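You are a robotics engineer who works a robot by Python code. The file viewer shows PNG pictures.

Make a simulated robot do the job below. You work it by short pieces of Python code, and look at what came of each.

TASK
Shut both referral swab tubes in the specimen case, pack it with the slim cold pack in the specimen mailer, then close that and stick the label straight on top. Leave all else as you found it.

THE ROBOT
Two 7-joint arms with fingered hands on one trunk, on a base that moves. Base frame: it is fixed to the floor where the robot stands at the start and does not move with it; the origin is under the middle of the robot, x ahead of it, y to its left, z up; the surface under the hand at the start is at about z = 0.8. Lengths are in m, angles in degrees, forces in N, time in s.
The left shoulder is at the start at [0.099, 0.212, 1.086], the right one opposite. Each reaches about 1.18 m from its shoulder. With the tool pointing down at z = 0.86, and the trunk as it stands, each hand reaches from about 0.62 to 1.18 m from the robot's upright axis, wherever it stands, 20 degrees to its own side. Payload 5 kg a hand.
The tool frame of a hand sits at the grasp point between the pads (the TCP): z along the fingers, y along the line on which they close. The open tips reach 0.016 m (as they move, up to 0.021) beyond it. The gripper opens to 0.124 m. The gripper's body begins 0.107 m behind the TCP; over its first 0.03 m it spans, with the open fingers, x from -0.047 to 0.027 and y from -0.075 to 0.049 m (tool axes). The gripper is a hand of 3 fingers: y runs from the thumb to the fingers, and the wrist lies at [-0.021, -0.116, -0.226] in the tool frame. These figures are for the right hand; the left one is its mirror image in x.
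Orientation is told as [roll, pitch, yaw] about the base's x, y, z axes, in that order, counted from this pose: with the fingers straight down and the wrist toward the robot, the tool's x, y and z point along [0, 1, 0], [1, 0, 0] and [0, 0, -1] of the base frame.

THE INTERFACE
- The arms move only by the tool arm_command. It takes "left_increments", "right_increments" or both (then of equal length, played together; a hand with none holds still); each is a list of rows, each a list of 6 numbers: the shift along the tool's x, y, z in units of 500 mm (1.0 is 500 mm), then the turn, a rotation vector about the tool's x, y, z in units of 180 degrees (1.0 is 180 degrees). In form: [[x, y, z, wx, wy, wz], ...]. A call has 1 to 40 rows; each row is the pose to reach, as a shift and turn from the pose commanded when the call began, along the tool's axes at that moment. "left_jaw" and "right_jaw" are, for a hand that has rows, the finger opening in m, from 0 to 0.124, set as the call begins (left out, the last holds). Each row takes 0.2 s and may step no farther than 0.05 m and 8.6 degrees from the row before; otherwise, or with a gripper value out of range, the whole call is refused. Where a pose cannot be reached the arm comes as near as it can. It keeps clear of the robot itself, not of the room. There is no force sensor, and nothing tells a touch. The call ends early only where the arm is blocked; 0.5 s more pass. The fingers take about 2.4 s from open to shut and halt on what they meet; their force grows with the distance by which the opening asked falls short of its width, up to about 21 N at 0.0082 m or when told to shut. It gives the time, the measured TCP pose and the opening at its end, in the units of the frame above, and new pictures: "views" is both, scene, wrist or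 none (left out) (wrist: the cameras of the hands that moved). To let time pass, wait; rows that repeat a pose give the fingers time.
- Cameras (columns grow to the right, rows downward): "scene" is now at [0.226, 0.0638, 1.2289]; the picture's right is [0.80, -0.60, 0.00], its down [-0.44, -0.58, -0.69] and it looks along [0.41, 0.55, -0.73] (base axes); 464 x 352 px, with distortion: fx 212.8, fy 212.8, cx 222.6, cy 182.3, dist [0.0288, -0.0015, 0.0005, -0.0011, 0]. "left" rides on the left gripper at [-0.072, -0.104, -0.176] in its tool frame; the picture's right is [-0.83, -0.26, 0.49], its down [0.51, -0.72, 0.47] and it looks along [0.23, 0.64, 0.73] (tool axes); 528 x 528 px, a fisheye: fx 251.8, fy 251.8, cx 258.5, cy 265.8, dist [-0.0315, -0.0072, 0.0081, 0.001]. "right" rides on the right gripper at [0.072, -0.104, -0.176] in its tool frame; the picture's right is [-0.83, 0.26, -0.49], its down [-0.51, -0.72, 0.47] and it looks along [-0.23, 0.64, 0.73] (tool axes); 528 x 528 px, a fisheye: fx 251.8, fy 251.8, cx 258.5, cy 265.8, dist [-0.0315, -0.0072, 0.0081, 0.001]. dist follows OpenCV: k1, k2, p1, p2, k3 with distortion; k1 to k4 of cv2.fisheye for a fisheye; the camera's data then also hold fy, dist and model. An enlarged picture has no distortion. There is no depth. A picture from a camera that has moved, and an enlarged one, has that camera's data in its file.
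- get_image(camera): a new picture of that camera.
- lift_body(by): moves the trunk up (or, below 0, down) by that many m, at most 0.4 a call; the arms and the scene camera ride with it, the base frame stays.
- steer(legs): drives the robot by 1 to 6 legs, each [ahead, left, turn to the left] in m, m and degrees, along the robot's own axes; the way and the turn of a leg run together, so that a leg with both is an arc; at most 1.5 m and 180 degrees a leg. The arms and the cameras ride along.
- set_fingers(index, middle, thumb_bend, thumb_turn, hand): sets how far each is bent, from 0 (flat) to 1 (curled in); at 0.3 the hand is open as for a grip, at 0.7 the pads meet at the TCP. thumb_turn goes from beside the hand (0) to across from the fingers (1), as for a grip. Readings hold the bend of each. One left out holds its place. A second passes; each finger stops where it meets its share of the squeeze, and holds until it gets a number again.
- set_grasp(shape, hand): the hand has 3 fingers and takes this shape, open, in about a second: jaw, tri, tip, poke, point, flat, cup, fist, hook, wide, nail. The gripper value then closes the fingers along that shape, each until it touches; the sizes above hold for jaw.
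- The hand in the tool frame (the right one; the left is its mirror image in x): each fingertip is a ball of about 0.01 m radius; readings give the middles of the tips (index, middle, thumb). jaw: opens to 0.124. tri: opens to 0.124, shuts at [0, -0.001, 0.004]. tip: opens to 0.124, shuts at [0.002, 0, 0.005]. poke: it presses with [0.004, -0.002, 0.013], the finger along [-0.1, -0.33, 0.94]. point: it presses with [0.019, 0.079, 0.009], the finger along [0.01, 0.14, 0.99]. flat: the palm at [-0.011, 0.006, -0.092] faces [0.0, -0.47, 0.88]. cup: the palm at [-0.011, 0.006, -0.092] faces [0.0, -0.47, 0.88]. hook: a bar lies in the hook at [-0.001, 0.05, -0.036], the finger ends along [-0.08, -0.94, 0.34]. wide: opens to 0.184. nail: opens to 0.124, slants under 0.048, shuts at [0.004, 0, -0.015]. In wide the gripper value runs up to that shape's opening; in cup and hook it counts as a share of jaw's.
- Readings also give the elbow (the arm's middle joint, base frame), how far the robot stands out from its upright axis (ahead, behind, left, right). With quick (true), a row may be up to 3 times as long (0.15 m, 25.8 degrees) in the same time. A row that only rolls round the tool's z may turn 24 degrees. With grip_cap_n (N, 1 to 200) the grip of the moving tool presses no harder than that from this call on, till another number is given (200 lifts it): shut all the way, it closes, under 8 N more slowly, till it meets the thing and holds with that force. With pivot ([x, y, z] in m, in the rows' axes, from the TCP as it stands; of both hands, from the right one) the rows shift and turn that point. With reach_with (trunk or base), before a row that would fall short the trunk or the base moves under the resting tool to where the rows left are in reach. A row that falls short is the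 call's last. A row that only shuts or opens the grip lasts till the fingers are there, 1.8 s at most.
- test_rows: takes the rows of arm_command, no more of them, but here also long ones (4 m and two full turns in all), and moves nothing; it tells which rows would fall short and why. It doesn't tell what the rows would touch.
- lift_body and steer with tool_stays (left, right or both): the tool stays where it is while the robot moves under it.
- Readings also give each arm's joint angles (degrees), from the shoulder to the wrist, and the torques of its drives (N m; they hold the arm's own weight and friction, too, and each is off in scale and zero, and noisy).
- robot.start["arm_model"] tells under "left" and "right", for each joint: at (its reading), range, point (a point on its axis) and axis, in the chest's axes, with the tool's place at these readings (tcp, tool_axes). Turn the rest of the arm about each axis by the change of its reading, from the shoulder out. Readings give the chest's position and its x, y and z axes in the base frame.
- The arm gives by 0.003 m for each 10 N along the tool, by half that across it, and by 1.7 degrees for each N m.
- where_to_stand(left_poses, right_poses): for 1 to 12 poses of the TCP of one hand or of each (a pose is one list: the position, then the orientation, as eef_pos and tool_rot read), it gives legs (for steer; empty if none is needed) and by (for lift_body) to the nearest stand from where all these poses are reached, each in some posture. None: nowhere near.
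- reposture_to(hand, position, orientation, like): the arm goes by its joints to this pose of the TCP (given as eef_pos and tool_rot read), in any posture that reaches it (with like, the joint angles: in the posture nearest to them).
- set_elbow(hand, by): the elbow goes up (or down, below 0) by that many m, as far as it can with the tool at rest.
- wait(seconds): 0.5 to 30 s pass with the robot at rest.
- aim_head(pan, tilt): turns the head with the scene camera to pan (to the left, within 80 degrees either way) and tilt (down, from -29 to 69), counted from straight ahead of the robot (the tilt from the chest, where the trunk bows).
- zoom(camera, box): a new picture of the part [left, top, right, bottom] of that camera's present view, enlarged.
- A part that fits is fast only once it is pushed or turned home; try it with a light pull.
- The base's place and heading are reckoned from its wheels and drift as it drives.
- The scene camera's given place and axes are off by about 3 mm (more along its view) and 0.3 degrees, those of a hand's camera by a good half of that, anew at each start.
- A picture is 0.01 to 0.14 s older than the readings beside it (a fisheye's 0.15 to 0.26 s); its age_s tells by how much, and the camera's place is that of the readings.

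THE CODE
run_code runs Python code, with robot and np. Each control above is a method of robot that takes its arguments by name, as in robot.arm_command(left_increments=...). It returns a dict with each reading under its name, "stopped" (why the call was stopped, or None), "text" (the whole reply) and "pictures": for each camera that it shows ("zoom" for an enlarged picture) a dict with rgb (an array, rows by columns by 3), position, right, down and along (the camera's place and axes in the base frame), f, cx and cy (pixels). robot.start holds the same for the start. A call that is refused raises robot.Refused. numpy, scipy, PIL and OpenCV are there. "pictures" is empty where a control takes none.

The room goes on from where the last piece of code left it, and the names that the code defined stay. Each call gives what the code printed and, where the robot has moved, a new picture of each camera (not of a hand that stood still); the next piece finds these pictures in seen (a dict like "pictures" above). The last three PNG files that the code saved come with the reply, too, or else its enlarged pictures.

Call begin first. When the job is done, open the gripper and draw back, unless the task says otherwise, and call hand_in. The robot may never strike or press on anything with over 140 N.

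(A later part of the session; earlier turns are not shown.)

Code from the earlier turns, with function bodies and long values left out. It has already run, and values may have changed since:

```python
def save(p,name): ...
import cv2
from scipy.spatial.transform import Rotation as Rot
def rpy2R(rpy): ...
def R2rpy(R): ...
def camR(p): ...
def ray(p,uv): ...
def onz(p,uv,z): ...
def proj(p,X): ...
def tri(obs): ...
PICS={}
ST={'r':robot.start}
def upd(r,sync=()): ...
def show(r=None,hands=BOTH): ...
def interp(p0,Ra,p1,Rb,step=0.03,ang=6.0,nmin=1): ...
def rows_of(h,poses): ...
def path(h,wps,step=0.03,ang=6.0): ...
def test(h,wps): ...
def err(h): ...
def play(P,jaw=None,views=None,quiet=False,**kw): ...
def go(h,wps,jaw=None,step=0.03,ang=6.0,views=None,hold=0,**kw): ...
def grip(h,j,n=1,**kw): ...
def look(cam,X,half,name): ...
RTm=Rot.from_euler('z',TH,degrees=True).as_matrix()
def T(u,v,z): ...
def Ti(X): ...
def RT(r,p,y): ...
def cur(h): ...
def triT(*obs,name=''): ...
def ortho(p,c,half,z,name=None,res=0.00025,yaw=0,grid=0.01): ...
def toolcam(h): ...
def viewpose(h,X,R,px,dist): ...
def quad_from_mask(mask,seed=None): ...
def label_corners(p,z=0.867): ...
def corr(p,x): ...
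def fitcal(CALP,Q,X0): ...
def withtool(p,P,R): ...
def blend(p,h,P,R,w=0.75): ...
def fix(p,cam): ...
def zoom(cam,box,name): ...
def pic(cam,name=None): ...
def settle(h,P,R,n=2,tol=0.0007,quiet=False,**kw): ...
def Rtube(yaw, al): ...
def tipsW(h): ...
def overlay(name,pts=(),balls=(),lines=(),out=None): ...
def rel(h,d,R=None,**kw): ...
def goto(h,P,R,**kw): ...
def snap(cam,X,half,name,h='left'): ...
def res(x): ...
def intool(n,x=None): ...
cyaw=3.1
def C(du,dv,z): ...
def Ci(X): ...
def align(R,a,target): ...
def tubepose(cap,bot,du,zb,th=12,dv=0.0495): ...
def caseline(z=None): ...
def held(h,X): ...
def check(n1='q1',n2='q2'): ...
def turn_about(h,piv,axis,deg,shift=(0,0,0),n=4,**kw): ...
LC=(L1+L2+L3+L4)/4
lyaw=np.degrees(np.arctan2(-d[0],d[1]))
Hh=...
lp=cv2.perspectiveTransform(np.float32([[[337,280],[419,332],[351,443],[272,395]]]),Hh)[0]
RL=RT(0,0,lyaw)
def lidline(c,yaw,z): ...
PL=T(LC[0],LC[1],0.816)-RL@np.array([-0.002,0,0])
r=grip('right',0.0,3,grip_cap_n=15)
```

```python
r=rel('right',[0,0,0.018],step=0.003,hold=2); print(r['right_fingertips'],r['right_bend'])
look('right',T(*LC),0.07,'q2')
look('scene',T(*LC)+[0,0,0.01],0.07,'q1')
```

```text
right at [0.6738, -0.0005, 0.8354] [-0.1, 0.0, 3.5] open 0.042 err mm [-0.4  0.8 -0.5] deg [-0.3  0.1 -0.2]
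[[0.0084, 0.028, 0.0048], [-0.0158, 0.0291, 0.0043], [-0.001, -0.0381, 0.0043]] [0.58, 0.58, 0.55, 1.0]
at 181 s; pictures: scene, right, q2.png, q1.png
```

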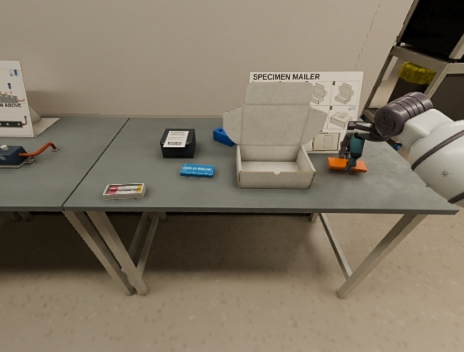

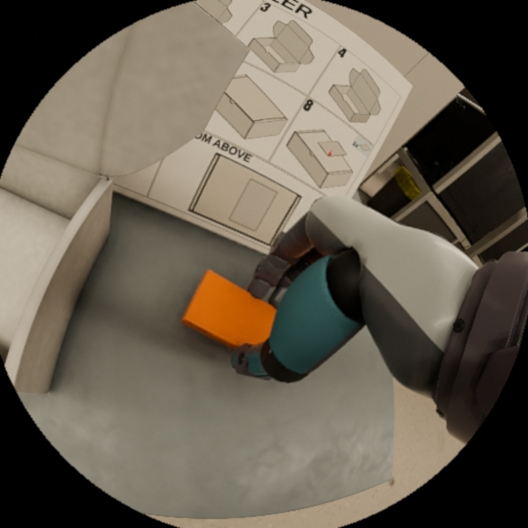

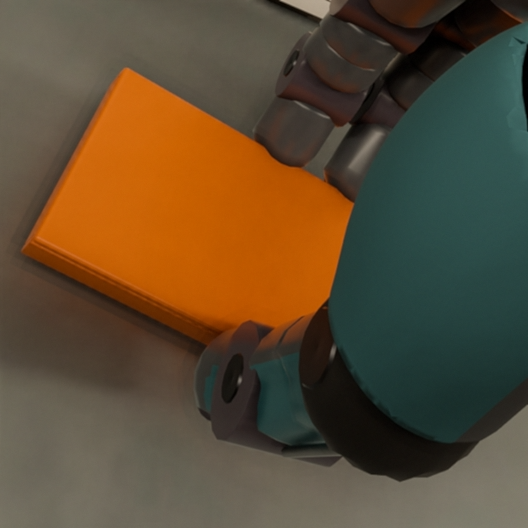

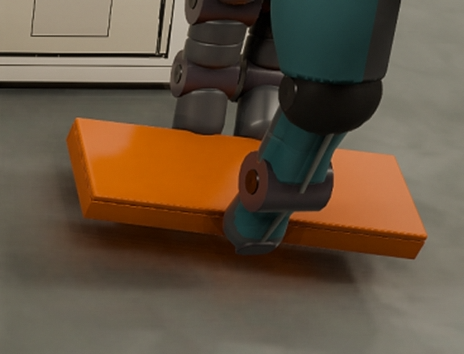

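```python
wps=[(T(0.65,-0.184,0.87),None),(T(0.53,-0.17,0.93),RT(0,0,0)),(T(0.52,0.45,0.93),RT(0,0,cyaw)),(C(0.005,0,0.90),RT(0,0,cyaw)),(C(0.005,0,0.865),RT(0,0,cyaw))]
print(test('right',wps+[(C(0.005,0,0.826),RT(0,0,cyaw))]))
```

```text
every row is in reach
right fingertips at the last pose, as now bent (base frame): [[0.37, 0.713, 0.821], [0.378, 0.691, 0.822], [0.31, 0.684, 0.822]]
at 181 s; pictures: scene
```

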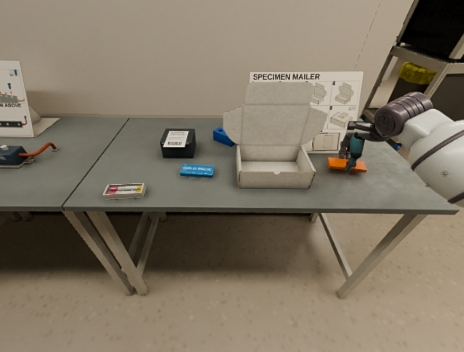

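```python
snap('right',held('right',[0,0,0.005]),0.075,'e0',h='right'); snap('scene',held('right',[0,0,0.005]),0.075,'e1',h='right')
r=go('right',wps,step=0.022,ang=4,hold=1); show(); print(r['right_fingertips'])
snap('right',C(0,0,0.84),0.075,'e2',h='right'); snap('scene',C(0,0,0.84),0.085,'e3',h='right'); snap('left',C(0,0,0.84),0.085,'e4',h='right')
```

```text
right at [0.345, 0.697, 0.8652] [0.1, -0.1, 18.7] open 0.0 err mm [-1.6  1.8  0.2] deg [ 0.1 -0.1  0.1]
t 190.8 stopped None base [-0.2807, 0.1924, 15.7]
  left [0.161, 0.9274, 1.0003] [0.4, -0.1, 15.5] open 0.0986 J [132.7, 95.0, -88.0, 110.3, 82.6, -65.2, 16.8] elb [-0.3925, 0.8799, 1.1381]
  right [0.345, 0.697, 0.8652] [0.1, -0.1, 18.7] open 0.0 J [114.5, -3.4, -85.8, 83.2, 43.8, -88.6, 82.1] elb [0.2938, 0.2017, 1.069]
[[0.0082, 0.0057, 0.0056], [-0.0149, 0.0031, 0.0038], [-0.0011, -0.0064, 0.002]]
at 191 s; pictures: scene, right, e2.png, e3.png, e4.png
```

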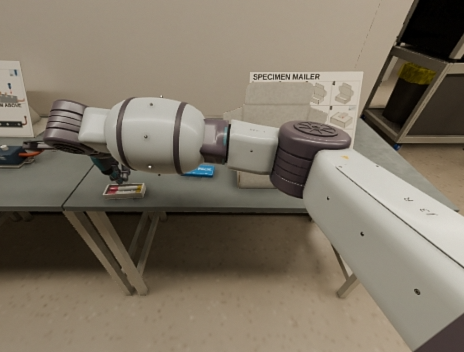

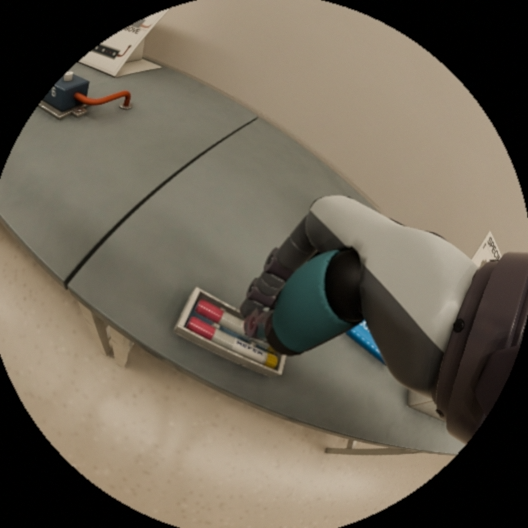

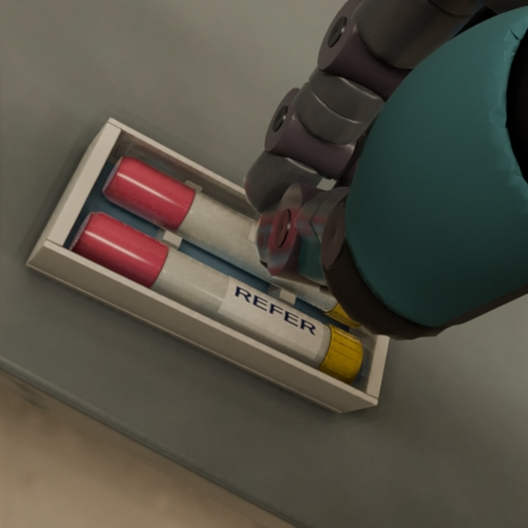

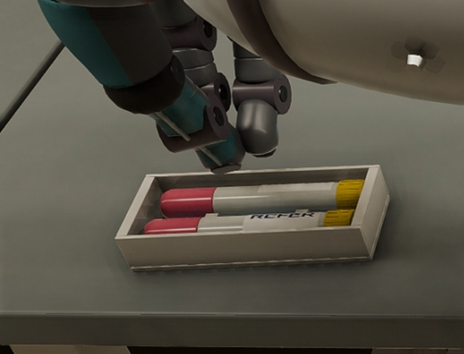

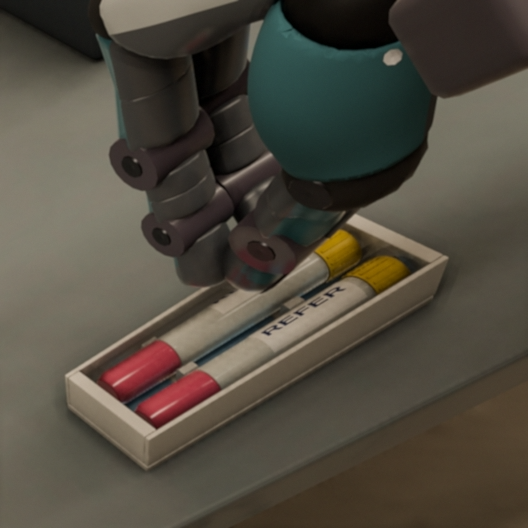

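```python
go('right',[(C(0.0,0,0.97),None),(T(0.5,0.1,1.0),RT(0,0,0)),(T(0.48,-0.25,1.0),RT(0,0,0))],jaw=0.08,hold=1)
```

```text
right at [0.5297, -0.1073, 0.9991] [0.3, 0.2, 15.6] open 0.0802 err mm [ 0.3  5.3 -0.9] deg [0.2 0.3 0.1]
at 198 s; pictures: scene, right
```

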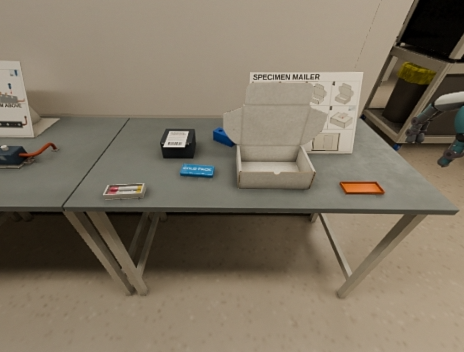

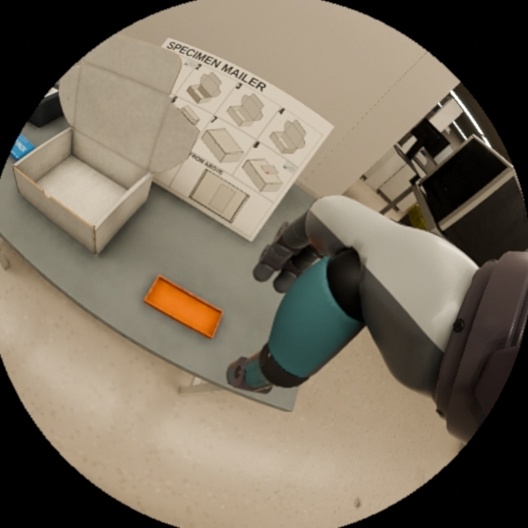

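```python
LD=T(0.53,-0.18,0.81)
look('right',LD,0.08,'d1')
go('right',[(T(0.50,-0.21,0.92),RT(0,0,-20))],hold=1)
look('right',LD,0.075,'d2')
go('right',[(T(0.50,-0.29,0.92),RT(0,0,40))],hold=1)
look('right',LD,0.085,'d3'); pic('right','d4');
```

```text
right at [0.5406, -0.0671, 0.9178] [-0.1, 0.0, -4.5] open 0.0802 err mm [ 2.7  1.6 -2.2] deg [-0.1  0.  -0. ]
right at [0.5605, -0.1433, 0.9189] [-0.1, 0.2, 55.6] open 0.0802 err mm [ 1.2  2.5 -1.1] deg [-0.2  0.   0.1]
at 202 s; pictures: scene, right, d1.png, d2.png, d3.png
```

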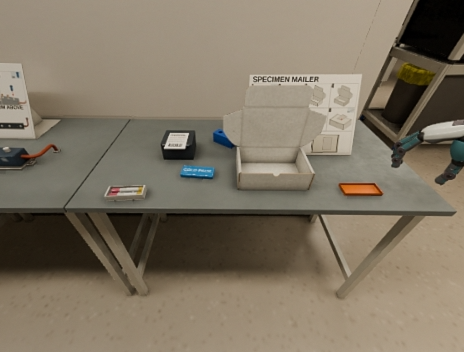

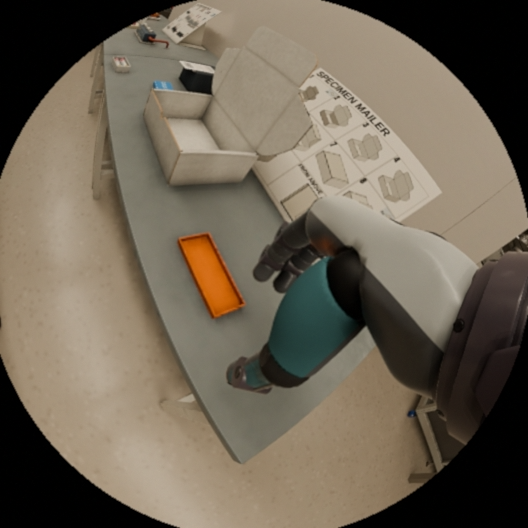

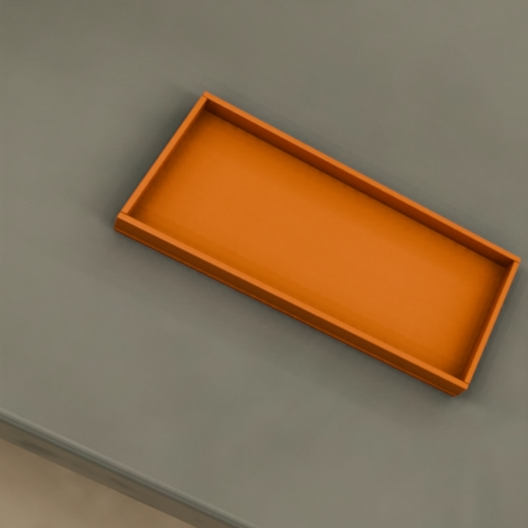

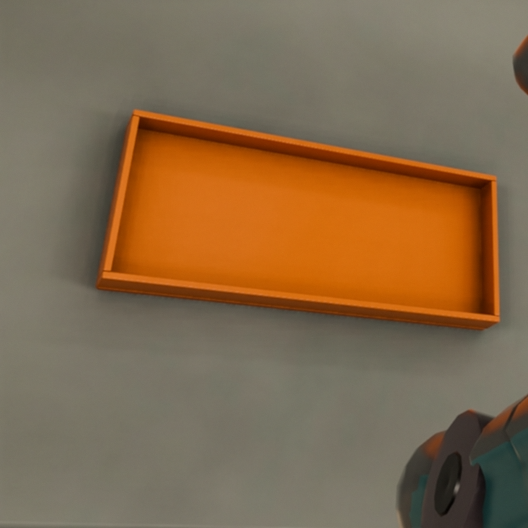

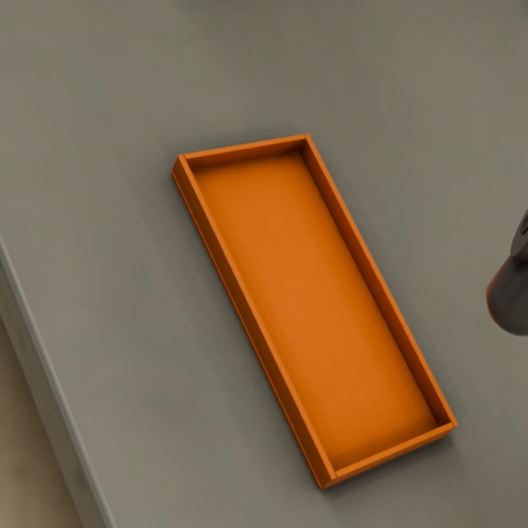

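```python
L1=triT(('d1',[205,92]),('d2',[134,109.5]),('d3',[308,133]),name='back left')
L2=triT(('d1',[521,259]),('d2',[497,177]),('d3',[458.5,424]),name='back right')
L3=triT(('d1',[467,388.5]),('d2',[500,321]),('d3',[330,480]),name='front right')
L4=triT(('d1',[117,217]),('d2',[102,277]),('d3',[178,155]),name='front left')
print(np.linalg.norm(L1-L2),np.linalg.norm(L3-L4),np.linalg.norm(L1-L4),np.linalg.norm(L2-L3))
LC=(L1+L2+L3+L4)/4; d=L1+L4-L2-L3; lyaw=np.degrees(np.arctan2(-d[0],d[1])); print(LC,lyaw)
print('edge',Ti(onz(PICS['d1'],[[0,412],[245,527]],0.8)),Ti(onz(PICS['d3'],[[0,243],[110,525]],0.8)))
ortho('d2',LC,(0.035,0.07),LC[2],'o1',res=0.00015,yaw=lyaw);
RH=RTm@np.array([[0,0,1],[1,0,0],[0,1,0.]]).T   # right hand pointing left, index on top
LH=RTm@np.array([[0,0,-1],[1,0,0],[0,-1,0.]]).T  # left hand pointing right, index on top
print(np.linalg.det(RH),np.linalg.det(LH))
print(test('right',[(T(0.53,-0.18,0.85),RT(0,0,0)),(T(0.53,-0.18,0.816),RT(0,0,0)),(T(0.47,-0.18,0.816),RT(0,0,90)),(T(0.43,-0.18,0.808),RT(0,0,90)),(T(0.43,-0.18,0.95),RT(0,0,90)),(T(0.50,0.3,1.02),RH)]))
print(robot.where_to_stand(right_poses=[list(T(0.50,0.30,1.02))+list(R2rpy(RH))],left_poses=[list(T(0.50,0.31,0.97))+list(R2rpy(LH))])['text'])
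```

```text
back left [ 0.5689 -0.1352  0.8092] [0.0005, 0.0004, 0.0006]
back right [ 0.5688 -0.2568  0.8107] [0.0003, 0.0005, 0.0007]
front right [ 0.5182 -0.2572  0.8098] [0.0002, 0.0001, 0.0]
front left [ 0.5179 -0.1355  0.8092] [0.0004, 0.0004, 0.0006]
0.12159287292756331 0.1217468249549859 0.05095519943156015 0.05056548750093605
[ 0.5434 -0.1962  0.8097] 0.05539055199608538
edge [[ 0.4574 -0.1395  0.8   ]
 [ 0.4561 -0.2144  0.8   ]] [[ 0.4579 -0.1501  0.8   ]
 [ 0.4566 -0.2432  0.8   ]]
0.9999999999999998 0.9999999999999998
every row is in reach
right fingertips at the last pose, as now bent (base frame): [[0.447, 0.442, 1.029], [0.448, 0.442, 1.005], [0.351, 0.414, 1.02]]
legs: []
by: 0.0
at 202 s; pictures: scene, o1.png
```

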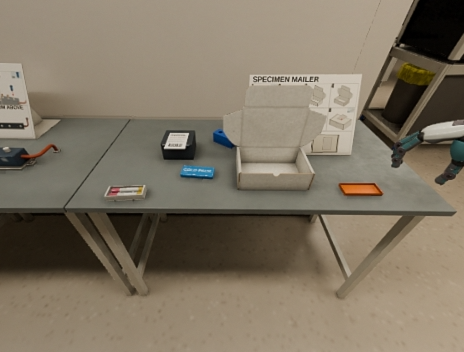

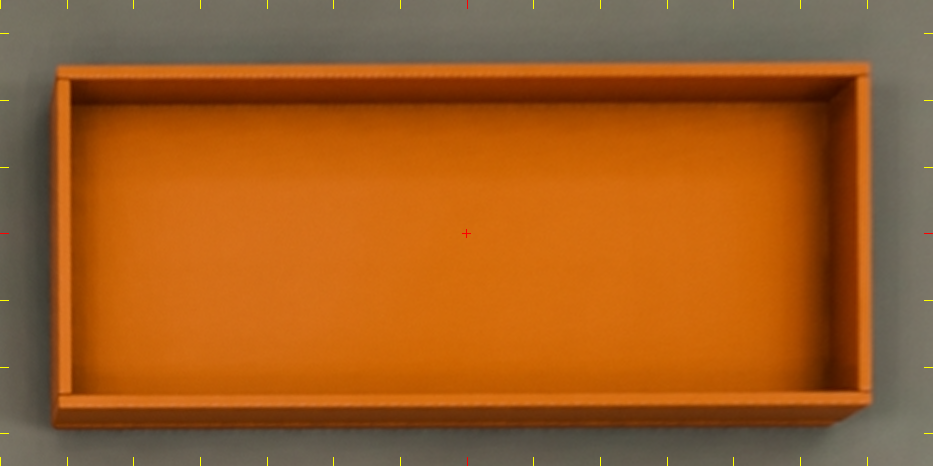

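```python
RL=RT(0,0,0); PL=T(LC[0],LC[1],0.8168)-RL@np.array([-0.002,0,0])
go('right',[(PL+[0,0,0.06],RL)],jaw=0.066,quiet=True); goto('right',PL+[0,0,0.012],RL,step=0.01,quiet=True); goto('right',PL,RL,step=0.003,hold=1)
r=grip('right',0.0,3,grip_cap_n=5); print(r['right_fingertips'])
look('right',T(*LC),0.07,'q2')
r=turn_about('right',T(*LC),[0,0,1],90,n=22); print(r['right_fingertips'])
look('right',T(*LC),0.08,'d1'); look('scene',T(*LC),0.08,'d0')
```

```text
right at [0.5764, -0.0401, 0.8162] [0.1, -0.3, 15.6] open 0.066 err mm [ 0.2  1.4 -0.3] deg [ 0.4 -0.3  0.3]
right at [0.575, -0.0399, 0.8159] [0.2, 0.1, 15.5] open 0.0466 err mm [-1.2  1.6 -0.6] deg [0.4 0.1 0.2]
[[0.0099, 0.0317, 0.0051], [-0.0153, 0.0308, 0.0047], [-0.0002, -0.0364, 0.0046]]
right at [0.5721, -0.0422, 0.8161] [-0.3, -0.2, 105.6] open 0.0465 err mm [-1.7  1.5 -0.4] deg [ 0.3 -0.   0.3]
[[0.0099, 0.0317, 0.0051], [-0.0151, 0.0313, 0.004], [-0.0007, -0.0366, 0.0034]]
at 214 s; pictures: scene, right, q2.png, d1.png, d0.png
```

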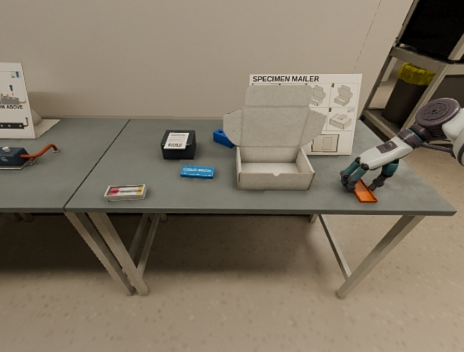

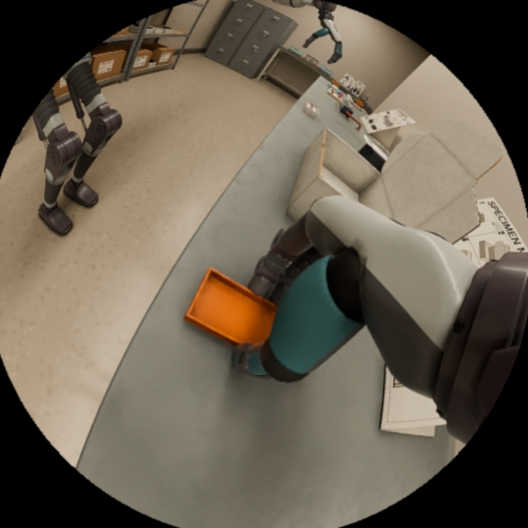

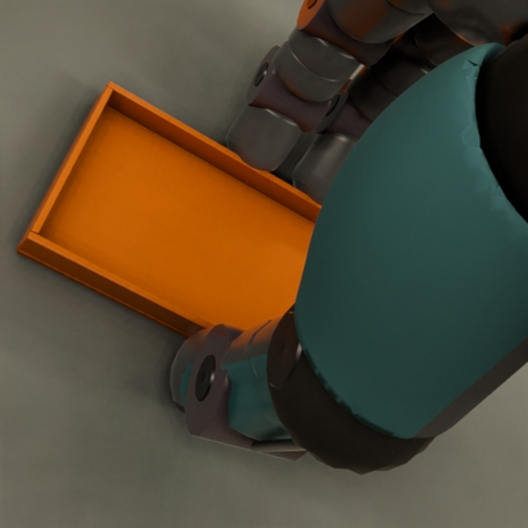

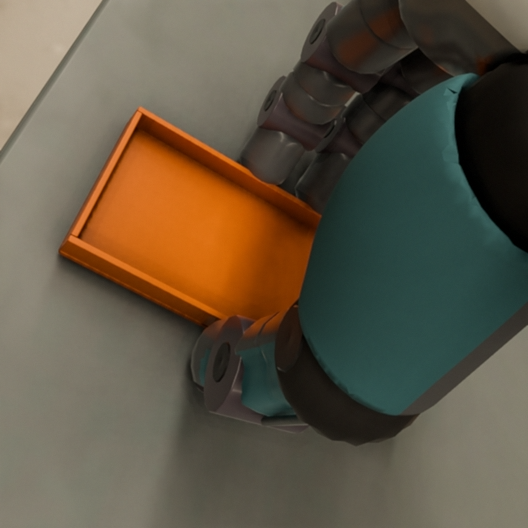

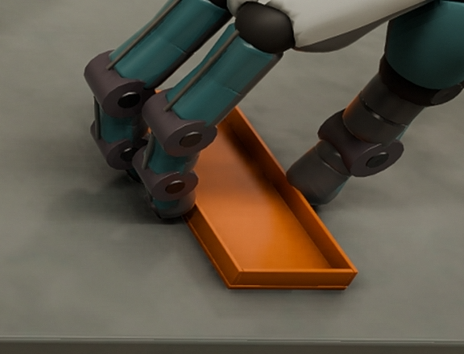

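```python
ne=Ti(onz(PICS['d1'],[[141,106],[69,237]],0.8105)); ed=Ti(onz(PICS['d1'],[[107,0],[0,160]],0.8)); print(ne,ed)
print(Ti(onz(PICS['d0'],[[228,288],[347,289],[228,337],[347,337]],0.8)))
gap=ne[:,0].mean()-ed[:,0].mean(); print('gap',gap)
r=rel('right',T(-(gap+0.047),0,0),step=0.005,hold=1); print(r['right_fingertips'])
look('right',T(0.44,-0.196,0.81),0.08,'d1'); look('scene',T(0.46,-0.196,0.81),0.08,'d0')
```

```text
[[ 0.4852 -0.1694  0.8105]
 [ 0.4846 -0.2199  0.8105]] [[ 0.4572 -0.1287  0.8   ]
 [ 0.4573 -0.2042  0.8   ]]
[[ 0.4819 -0.1711  0.8   ]
 [ 0.4813 -0.2224  0.8   ]
 [ 0.4541 -0.1578  0.8   ]
 [ 0.4541 -0.2079  0.8   ]]
gap 0.027601872306815656
right at [0.5014, -0.0623, 0.8158] [-0.3, -0.2, 105.6] open 0.0467 err mm [-0.5  1.3 -0.7] deg [ 0.3 -0.   0.3]
[[0.0099, 0.0317, 0.0051], [-0.0151, 0.0313, 0.004], [-0.0007, -0.0366, 0.0034]]
at 218 s; pictures: scene, right, d1.png, d0.png
```

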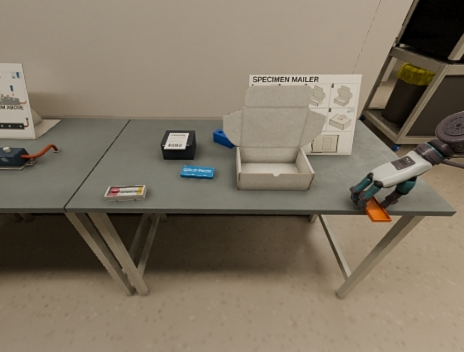

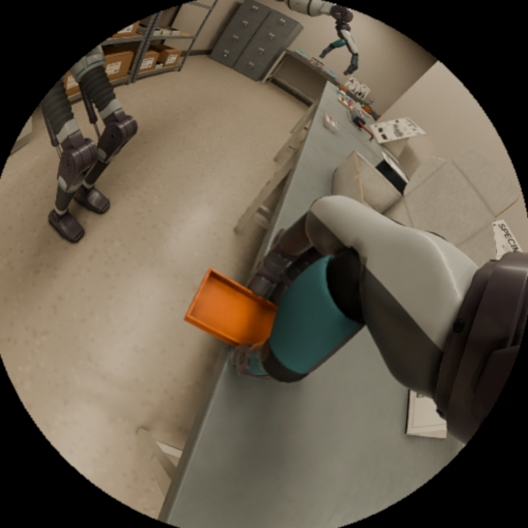

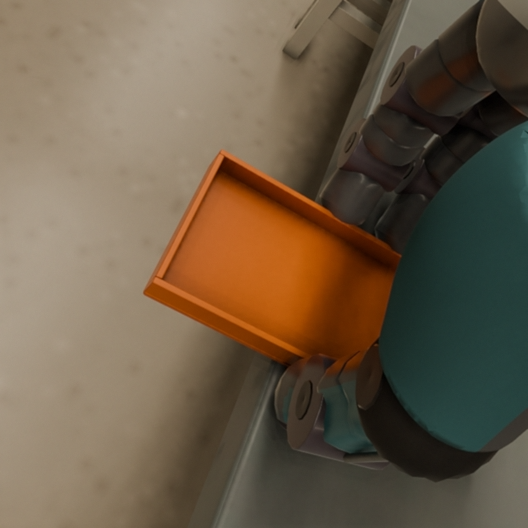

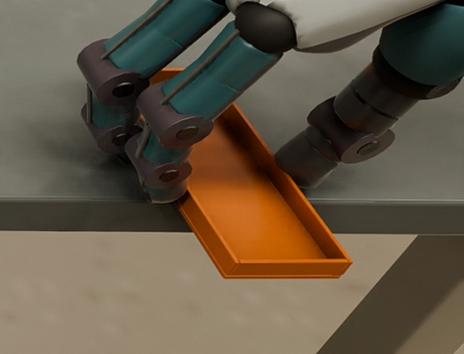

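```python
print(Ti(onz(PICS['d1'],[[222,150],[153,280]],0.8105)),Ti(onz(PICS['d1'],[[410,0],[215,527]],0.8)))
grip('right',0.068,3)
rel('right',[0,0,0.003],quiet=True)
now=Ti(ST['r']['right_eef_pos']); print(now)
rel('right',T(0.4275-now[0],-0.002,0),step=0.008,hold=1); print(Ti(tipsW('right')))
look('right',T(0.44,-0.196,0.81),0.06,'d1'); overlay('d1',balls=tipsW('right'));look('scene',T(0.45,-0.196,0.81),0.07,'d0')
```

```text
[[ 0.4113 -0.171   0.8105]
 [ 0.4113 -0.2212  0.8105]] [[ 0.4596 -0.0277  0.8   ]
 [ 0.4568 -0.2688  0.8   ]]
right at [0.5016, -0.0621, 0.8157] [-0.3, -0.2, 105.6] open 0.0684 err mm [-0.3  1.5 -0.8] deg [ 0.3 -0.   0.3]
[ 0.4655 -0.1932  0.8197]
right at [0.4642, -0.0735, 0.8191] [-0.3, -0.2, 105.6] open 0.0681 err mm [-1.6  2.2 -0.4] deg [ 0.3 -0.   0.3]
[[ 0.4183 -0.1526  0.8135]
 [ 0.4433 -0.1508  0.8142]
 [ 0.4289 -0.2395  0.8151]]
at 221 s; pictures: scene, right, d1.png, d0.png
```

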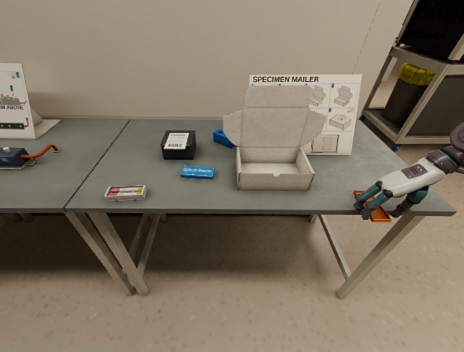

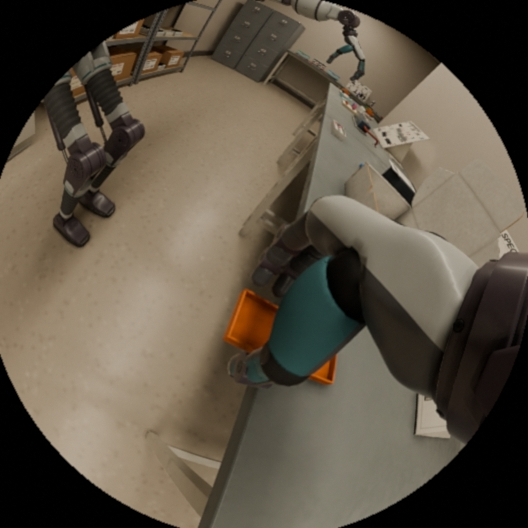

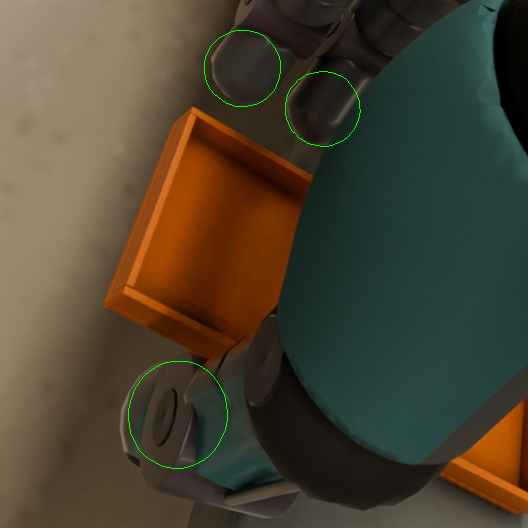

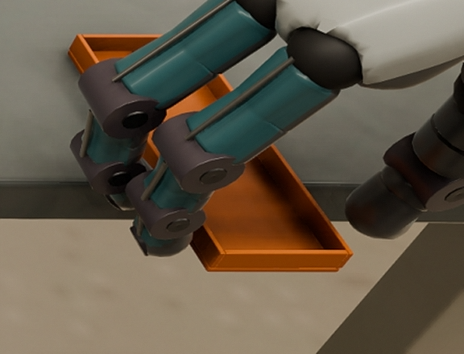

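```python
rel('right',T(0.0015,-0.0005,-0.0100),step=0.003,hold=1); print(Ti(tipsW('right')))
r=grip('right',0.0,3,grip_cap_n=10); print(r['right_fingertips'],Ti(tipsW('right')))
look('right',T(0.44,-0.196,0.81),0.06,'d1'); overlay('d1',balls=tipsW('right'));look('scene',T(0.45,-0.196,0.81),0.07,'d0')
```

```text
right at [0.4662, -0.0748, 0.8085] [-0.3, -0.2, 105.6] open 0.0681 err mm [-1.2  1.  -1. ] deg [ 0.3 -0.   0.3]
[[ 0.4199 -0.1544  0.8029]
 [ 0.4449 -0.1526  0.8036]
 [ 0.4305 -0.2413  0.8045]]
right at [0.4662, -0.0746, 0.8089] [-0.3, -0.2, 105.6] open 0.0453 err mm [-1.2  1.2 -0.6] deg [ 0.3 -0.   0.3]
[[0.0093, 0.031, 0.005], [-0.0164, 0.0309, 0.0048], [-0.0001, -0.0345, 0.0035]] [[ 0.42   -0.1655  0.804 ]
 [ 0.4457 -0.1655  0.8043]
 [ 0.4295 -0.231   0.8053]]
at 224 s; pictures: scene, right, d1.png, d0.png
```

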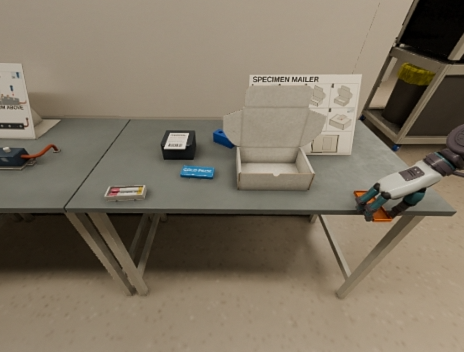

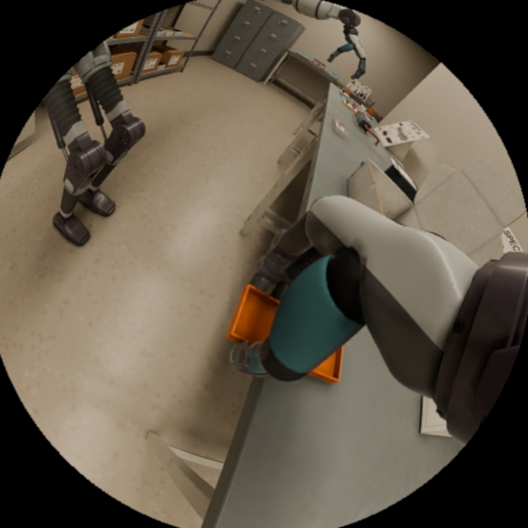

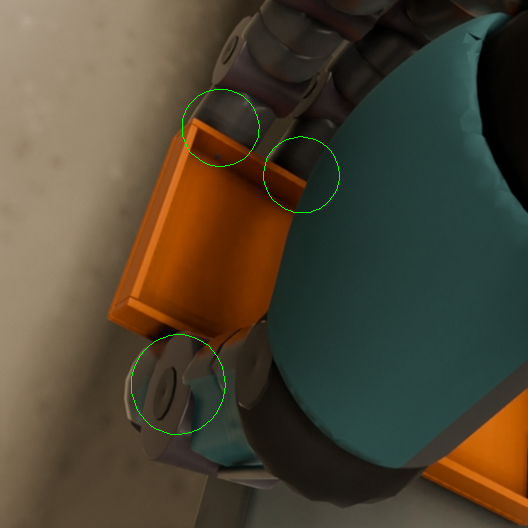

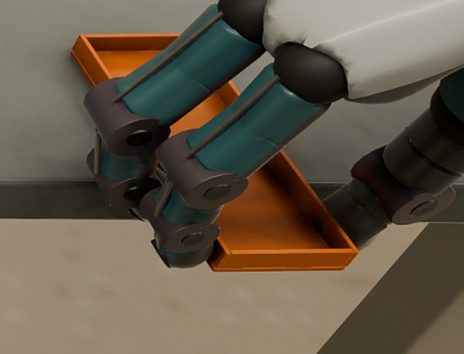

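```python
rel('right',T(0,0,0.02),step=0.004,quiet=True); rel('right',T(0.09,0,0),step=0.012,hold=1)
a=zoom('right',[215,260,355,400],'d1')
upd(robot.wait(seconds=6)); print(ST['r']['right_fingertips'],ST['r']['right_opening'])
b=zoom('right',[215,260,355,400],'d2')
def omask(p):
    im=np.asarray(p['rgb']).astype(int); return (im[...,0]>90)&(im[...,0]>1.6*im[...,1])&(im[...,2]<0.45*im[...,1]+12)
ma,mb=omask(a),omask(b); print(ma.sum(),mb.sum(),(ma^mb).sum(),np.argwhere(ma).mean(0),np.argwhere(mb).mean(0))
```

```text
right at [0.5554, -0.0495, 0.8282] [-0.1, 0.2, 105.6] open 0.0452 err mm [ 1.3  2.3 -1.3] deg [-0.1  0.1  0.3]
[[0.0093, 0.031, 0.005], [-0.0164, 0.0309, 0.0048], [-0.0001, -0.0345, 0.0035]] 0.0452
28082 27431 677 [248.4855 218.8071] [248.7193 219.0581]
at 234 s; pictures: scene, right, d1.png, d2.png
```

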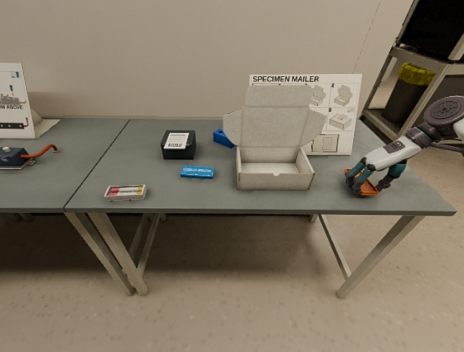

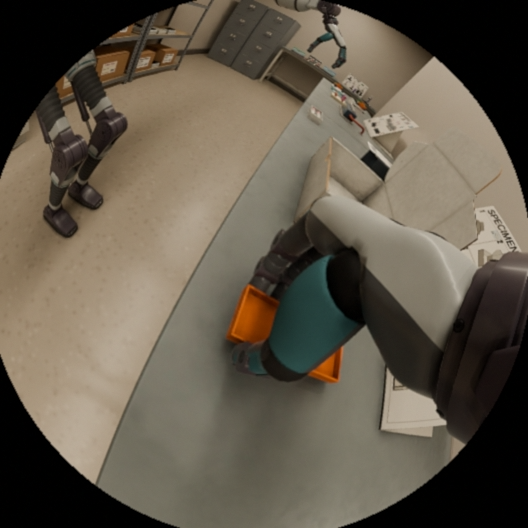

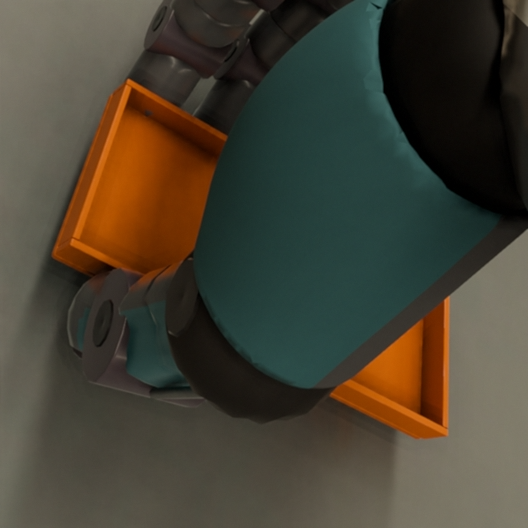

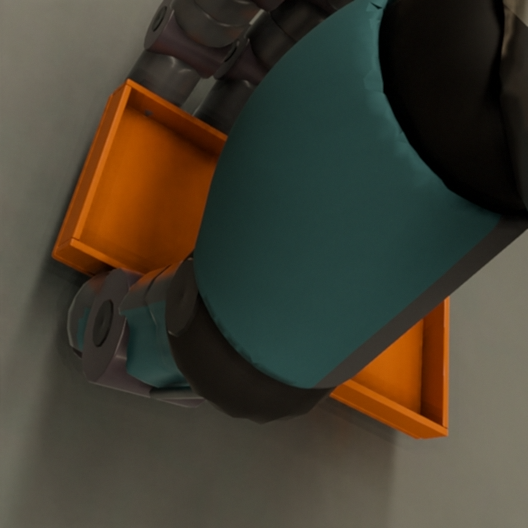

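```python
wps=[(T(0.52,-0.196,0.90),None),(T(0.52,-0.10,1.01),RH),(T(0.53,0.36,1.01),RH)]
print(test('right',wps))
r=go('right',wps[:2],step=0.015,ang=4,hold=1); print(r['right_opening'])
if r['right_opening']>0.04: r=go('right',wps[2:],step=0.02,hold=1)
show()
```

```text
every row is in reach
right fingertips at the last pose, as now bent (base frame): [[0.443, 0.503, 1.019], [0.444, 0.503, 0.994], [0.379, 0.484, 1.01]]
right at [0.5293, 0.0446, 1.0089] [90.2, 0.0, 15.8] open 0.043 err mm [ 1.5  2.  -1.1] deg [0.2 0.1 0.3]
0.043
right at [0.414, 0.4916, 1.0089] [90.0, -0.1, 15.5] open 0.0438 err mm [-0.5  3.1 -1.1] deg [ 0.  -0.1 -0. ]
t 247.6 stopped None base [-0.2807, 0.1924, 15.7]
  left [0.1622, 0.9281, 1.0001] [0.4, -0.1, 15.5] open 0.0985 J [131.9, 95.0, -88.6, 110.3, 82.2, -64.2, 16.9] elb [-0.3896, 0.8833, 1.1486]
  right [0.414, 0.4916, 1.0089] [90.0, -0.1, 15.5] open 0.0438 J [112.4, 43.7, -97.1, 111.5, 135.4, 19.5, 33.4] elb [0.2918, -0.1848, 1.0748]
at 248 s; pictures: scene, right
```

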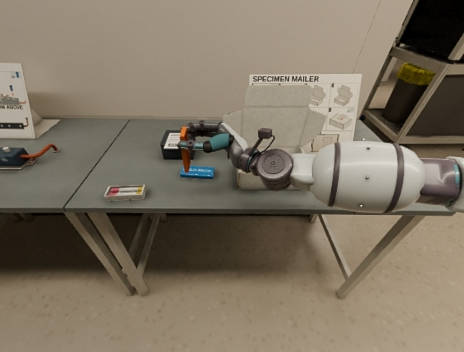

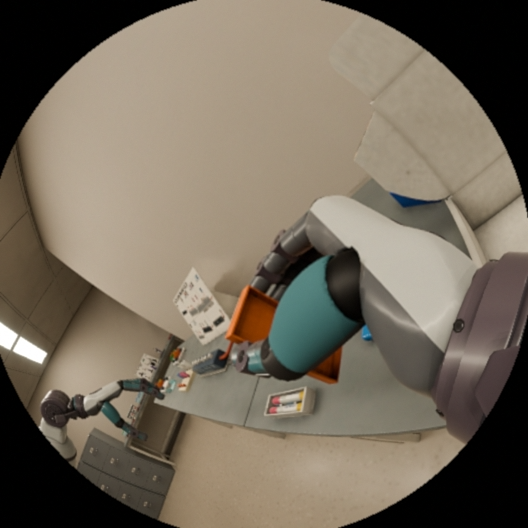

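```python
rp=Ti(ST['r']['right_eef_pos']); print(rp)
PH=T(0.530,0.370,0.955)
wps=[(T(0.50,0.62,1.0),LH),(PH+T(0,0.06,0),LH)]
print(test('left',wps+[(PH,LH)]))
r=go('left',wps,jaw=0.072,hold=1); show()
print(test('left',[(PH+T(0,0.03,0),LH),(PH+T(0,0.015,0),LH),(PH,LH)]))
look('left',T(0.53,0.37,0.965),0.075,'h1'); look('scene',T(0.53,0.39,0.965),0.09,'h0')
```

```text
[0.5303 0.3631 1.0089]
every row is in reach
left fingertips at the last pose, as now bent (base frame): [[0.471, 0.51, 0.961], [0.471, 0.511, 0.937], [0.354, 0.48, 0.953]]
left at [0.3969, 0.5571, 0.9539] [-89.6, -0.2, 15.5] open 0.0713 err mm [ 1.1  1.1 -1.1] deg [ 0.4 -0.1  0. ]
t 254.2 stopped None base [-0.2808, 0.1924, 15.7]
  left [0.3969, 0.5571, 0.9539] [-89.6, -0.2, 15.5] open 0.0713 J [58.6, 54.4, -31.1, 104.8, 132.0, -24.2, 18.1] elb [-0.2094, 0.8258, 0.899]
  right [0.4118, 0.4922, 1.0077] [90.0, -0.1, 15.6] open 0.0434 J [112.3, 43.6, -97.1, 111.4, 135.4, 19.4, 33.4] elb [0.2918, -0.1848, 1.0748]
every row is in reach
left fingertips at the last pose, as now bent (base frame): [[0.457, 0.506, 0.961], [0.458, 0.507, 0.937], [0.369, 0.484, 0.953]]
at 254 s; pictures: scene, left, h1.png, h0.png
```

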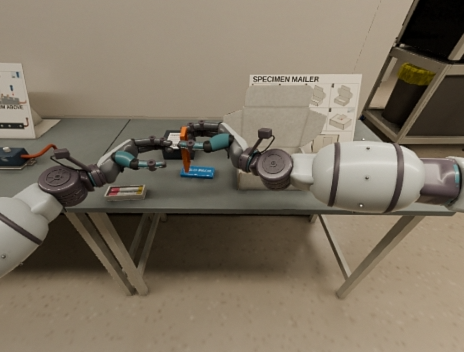

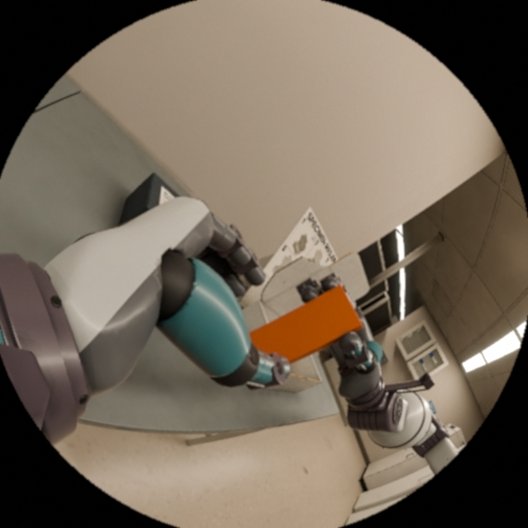

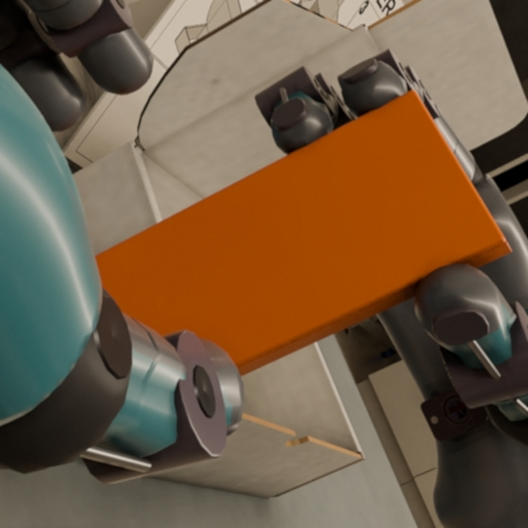

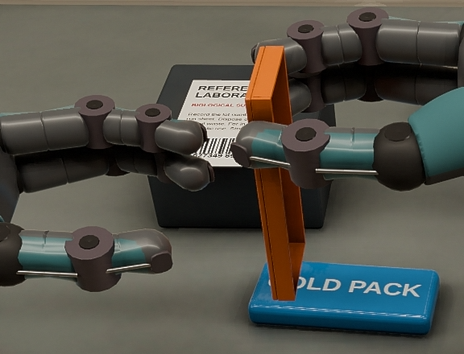

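```python
a=triT(('h1',[414,91]),('h0',[258,46]),name='far top'); b=triT(('h1',[511,249]),('h0',[248,98]),name='near top'); print(np.linalg.norm(a-b))
p=PICS['h0']; d=ray(p,[271,299])[0]; t=(b[0]-Ti(p['position'])[0])/Ti(d)[0]; c=Ti(p['position']+t*d); print('near bottom',c,np.linalg.norm(c-b))
print('left tips',Ti(tipsW('left')),'right tips',Ti(tipsW('right')))
overlay('h0',balls=np.r_[tipsW('left'),tipsW('right')])
```

```text
far top [0.549  0.3743 1.0292] [0.0002, 0.0002]
near top [0.4975 0.3716 1.0294] [0.0007, 0.0007]
0.05154108056374042
near bottom [0.4975 0.3752 0.9117] 0.1177236146017193
left tips [[0.5762 0.4263 0.9619]
 [0.5777 0.4258 0.9379]
 [0.4857 0.4278 0.9542]] right tips [[0.5593 0.3693 1.0171]
 [0.5589 0.3694 0.992 ]
 [0.4921 0.3684 1.0076]]
at 254 s; pictures: h0.png
```

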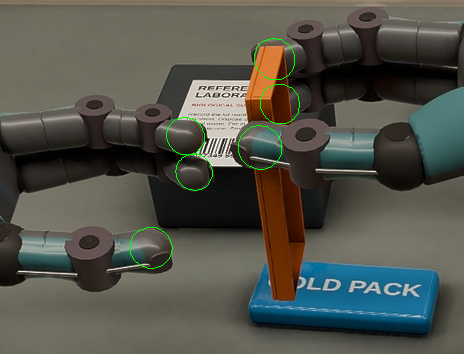

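```python
rel('left',T(-0.005,-0.058,0.002),step=0.008,hold=1); print(Ti(tipsW('left')))
look('left',T(0.525,0.37,0.965),0.06,'h1'); look('scene',T(0.525,0.37,0.965),0.07,'h0'); overlay('h0',balls=tipsW('left'))
```

```text
left at [0.4067, 0.4991, 0.9554] [-89.5, -0.2, 15.5] open 0.0713 err mm [ 0.2  0.3 -1.6] deg [ 0.5 -0.1  0. ]
[[0.5702 0.3678 0.9634]
 [0.5716 0.3673 0.9394]
 [0.4797 0.3693 0.9557]]
at 256 s; pictures: scene, left, h1.png, h0.png
```

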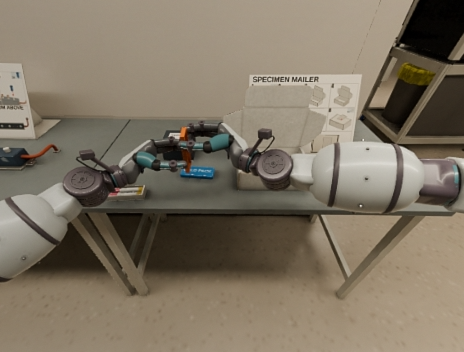

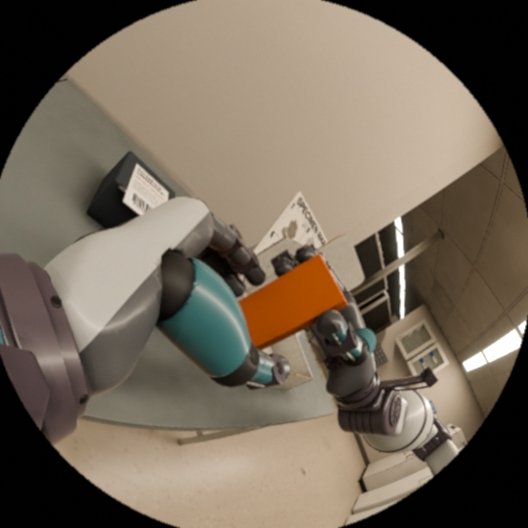

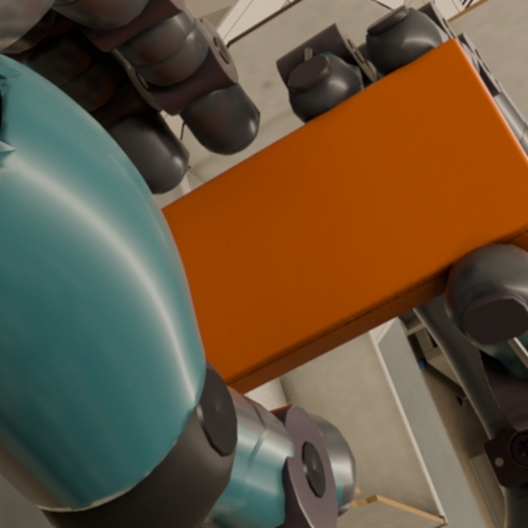

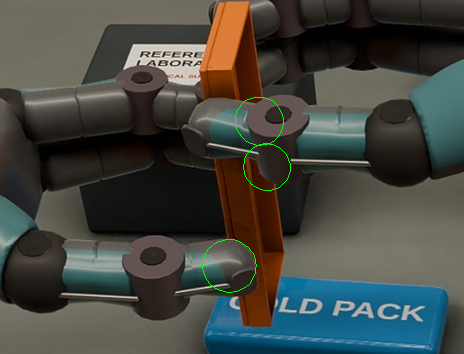

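```python
rel('left',T(0,-0.0015,0),quiet=True)
r=grip('left',0.0,3,grip_cap_n=10); print(r['left_fingertips'],r['right_opening'])
look('left',T(0.525,0.37,0.965),0.06,'h1'); look('scene',T(0.525,0.37,0.965),0.07,'h0'); look('right',T(0.525,0.37,0.965),0.07,'h2')
```

```text
left at [0.4055, 0.4992, 0.9558] [-89.5, -0.1, 15.5] open 0.0481 err mm [-1.4  1.9 -1.2] deg [0.5 0.  0. ]
[[-0.0077, 0.0352, 0.005], [0.016, 0.0352, 0.005], [0.001, -0.0315, 0.0035]] 0.0439
at 260 s; pictures: scene, left, h1.png, h0.png, h2.png
```

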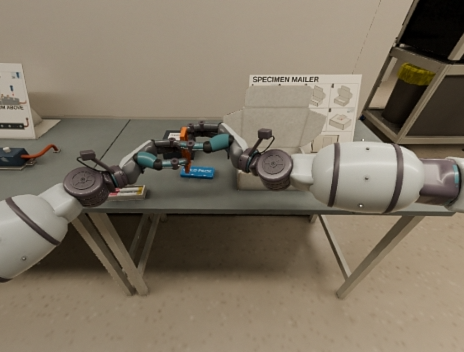

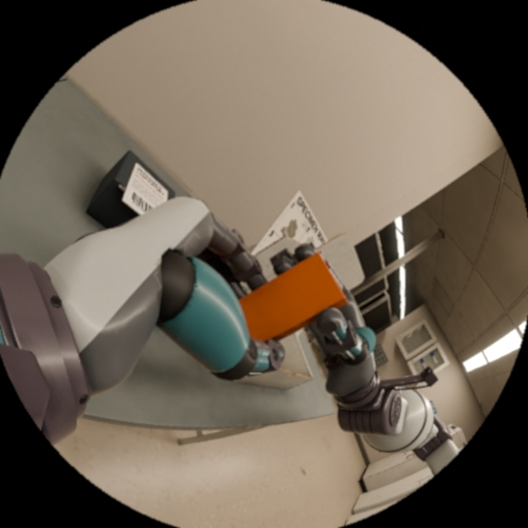

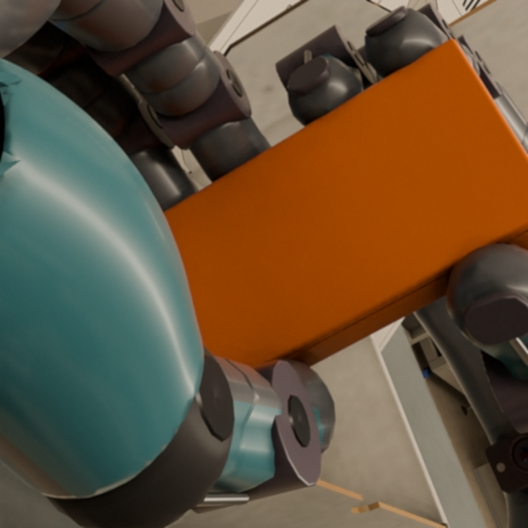

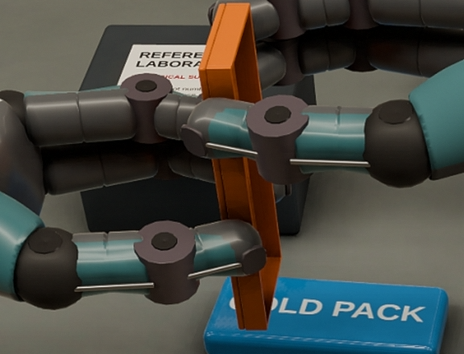

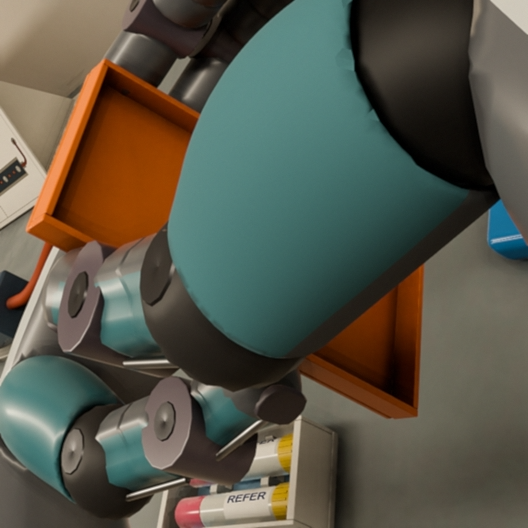

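```python
grip('right',0.075,3)
rel('right',T(0,-0.07,0.01),step=0.012); print(ST['r']['left_opening'],ST['r']['left_fingertips'])
look('right',T(0.525,0.37,0.965),0.08,'h2'); look('scene',T(0.525,0.37,0.965),0.07,'h0')
wps=[(T(0.53,0.42,0.97),None),(T(0.52,0.57,0.93),RT(0,0,cyaw)),(C(0,0.01,0.87),RT(0,0,cyaw))]
print(test('left',wps))
```

```text
right at [0.4122, 0.492, 1.0075] [90.0, -0.2, 15.6] open 0.0754 err mm [-2.3  3.5 -2.5] deg [ 0.1 -0.2  0.1]
right at [0.4328, 0.4244, 1.0195] [90.0, -0.1, 15.5] open 0.0754 err mm [-0.4  3.3 -0.5] deg [ 0.  -0.1 -0. ]
0.047 [[-0.0081, 0.0342, 0.0049], [0.016, 0.0352, 0.005], [0.0004, -0.0328, 0.0031]]
every row is in reach
left fingertips at the last pose, as now bent (base frame): [[0.374, 0.708, 0.864], [0.368, 0.731, 0.864], [0.308, 0.694, 0.866]]
at 263 s; pictures: scene, right, h2.png, h0.png
```

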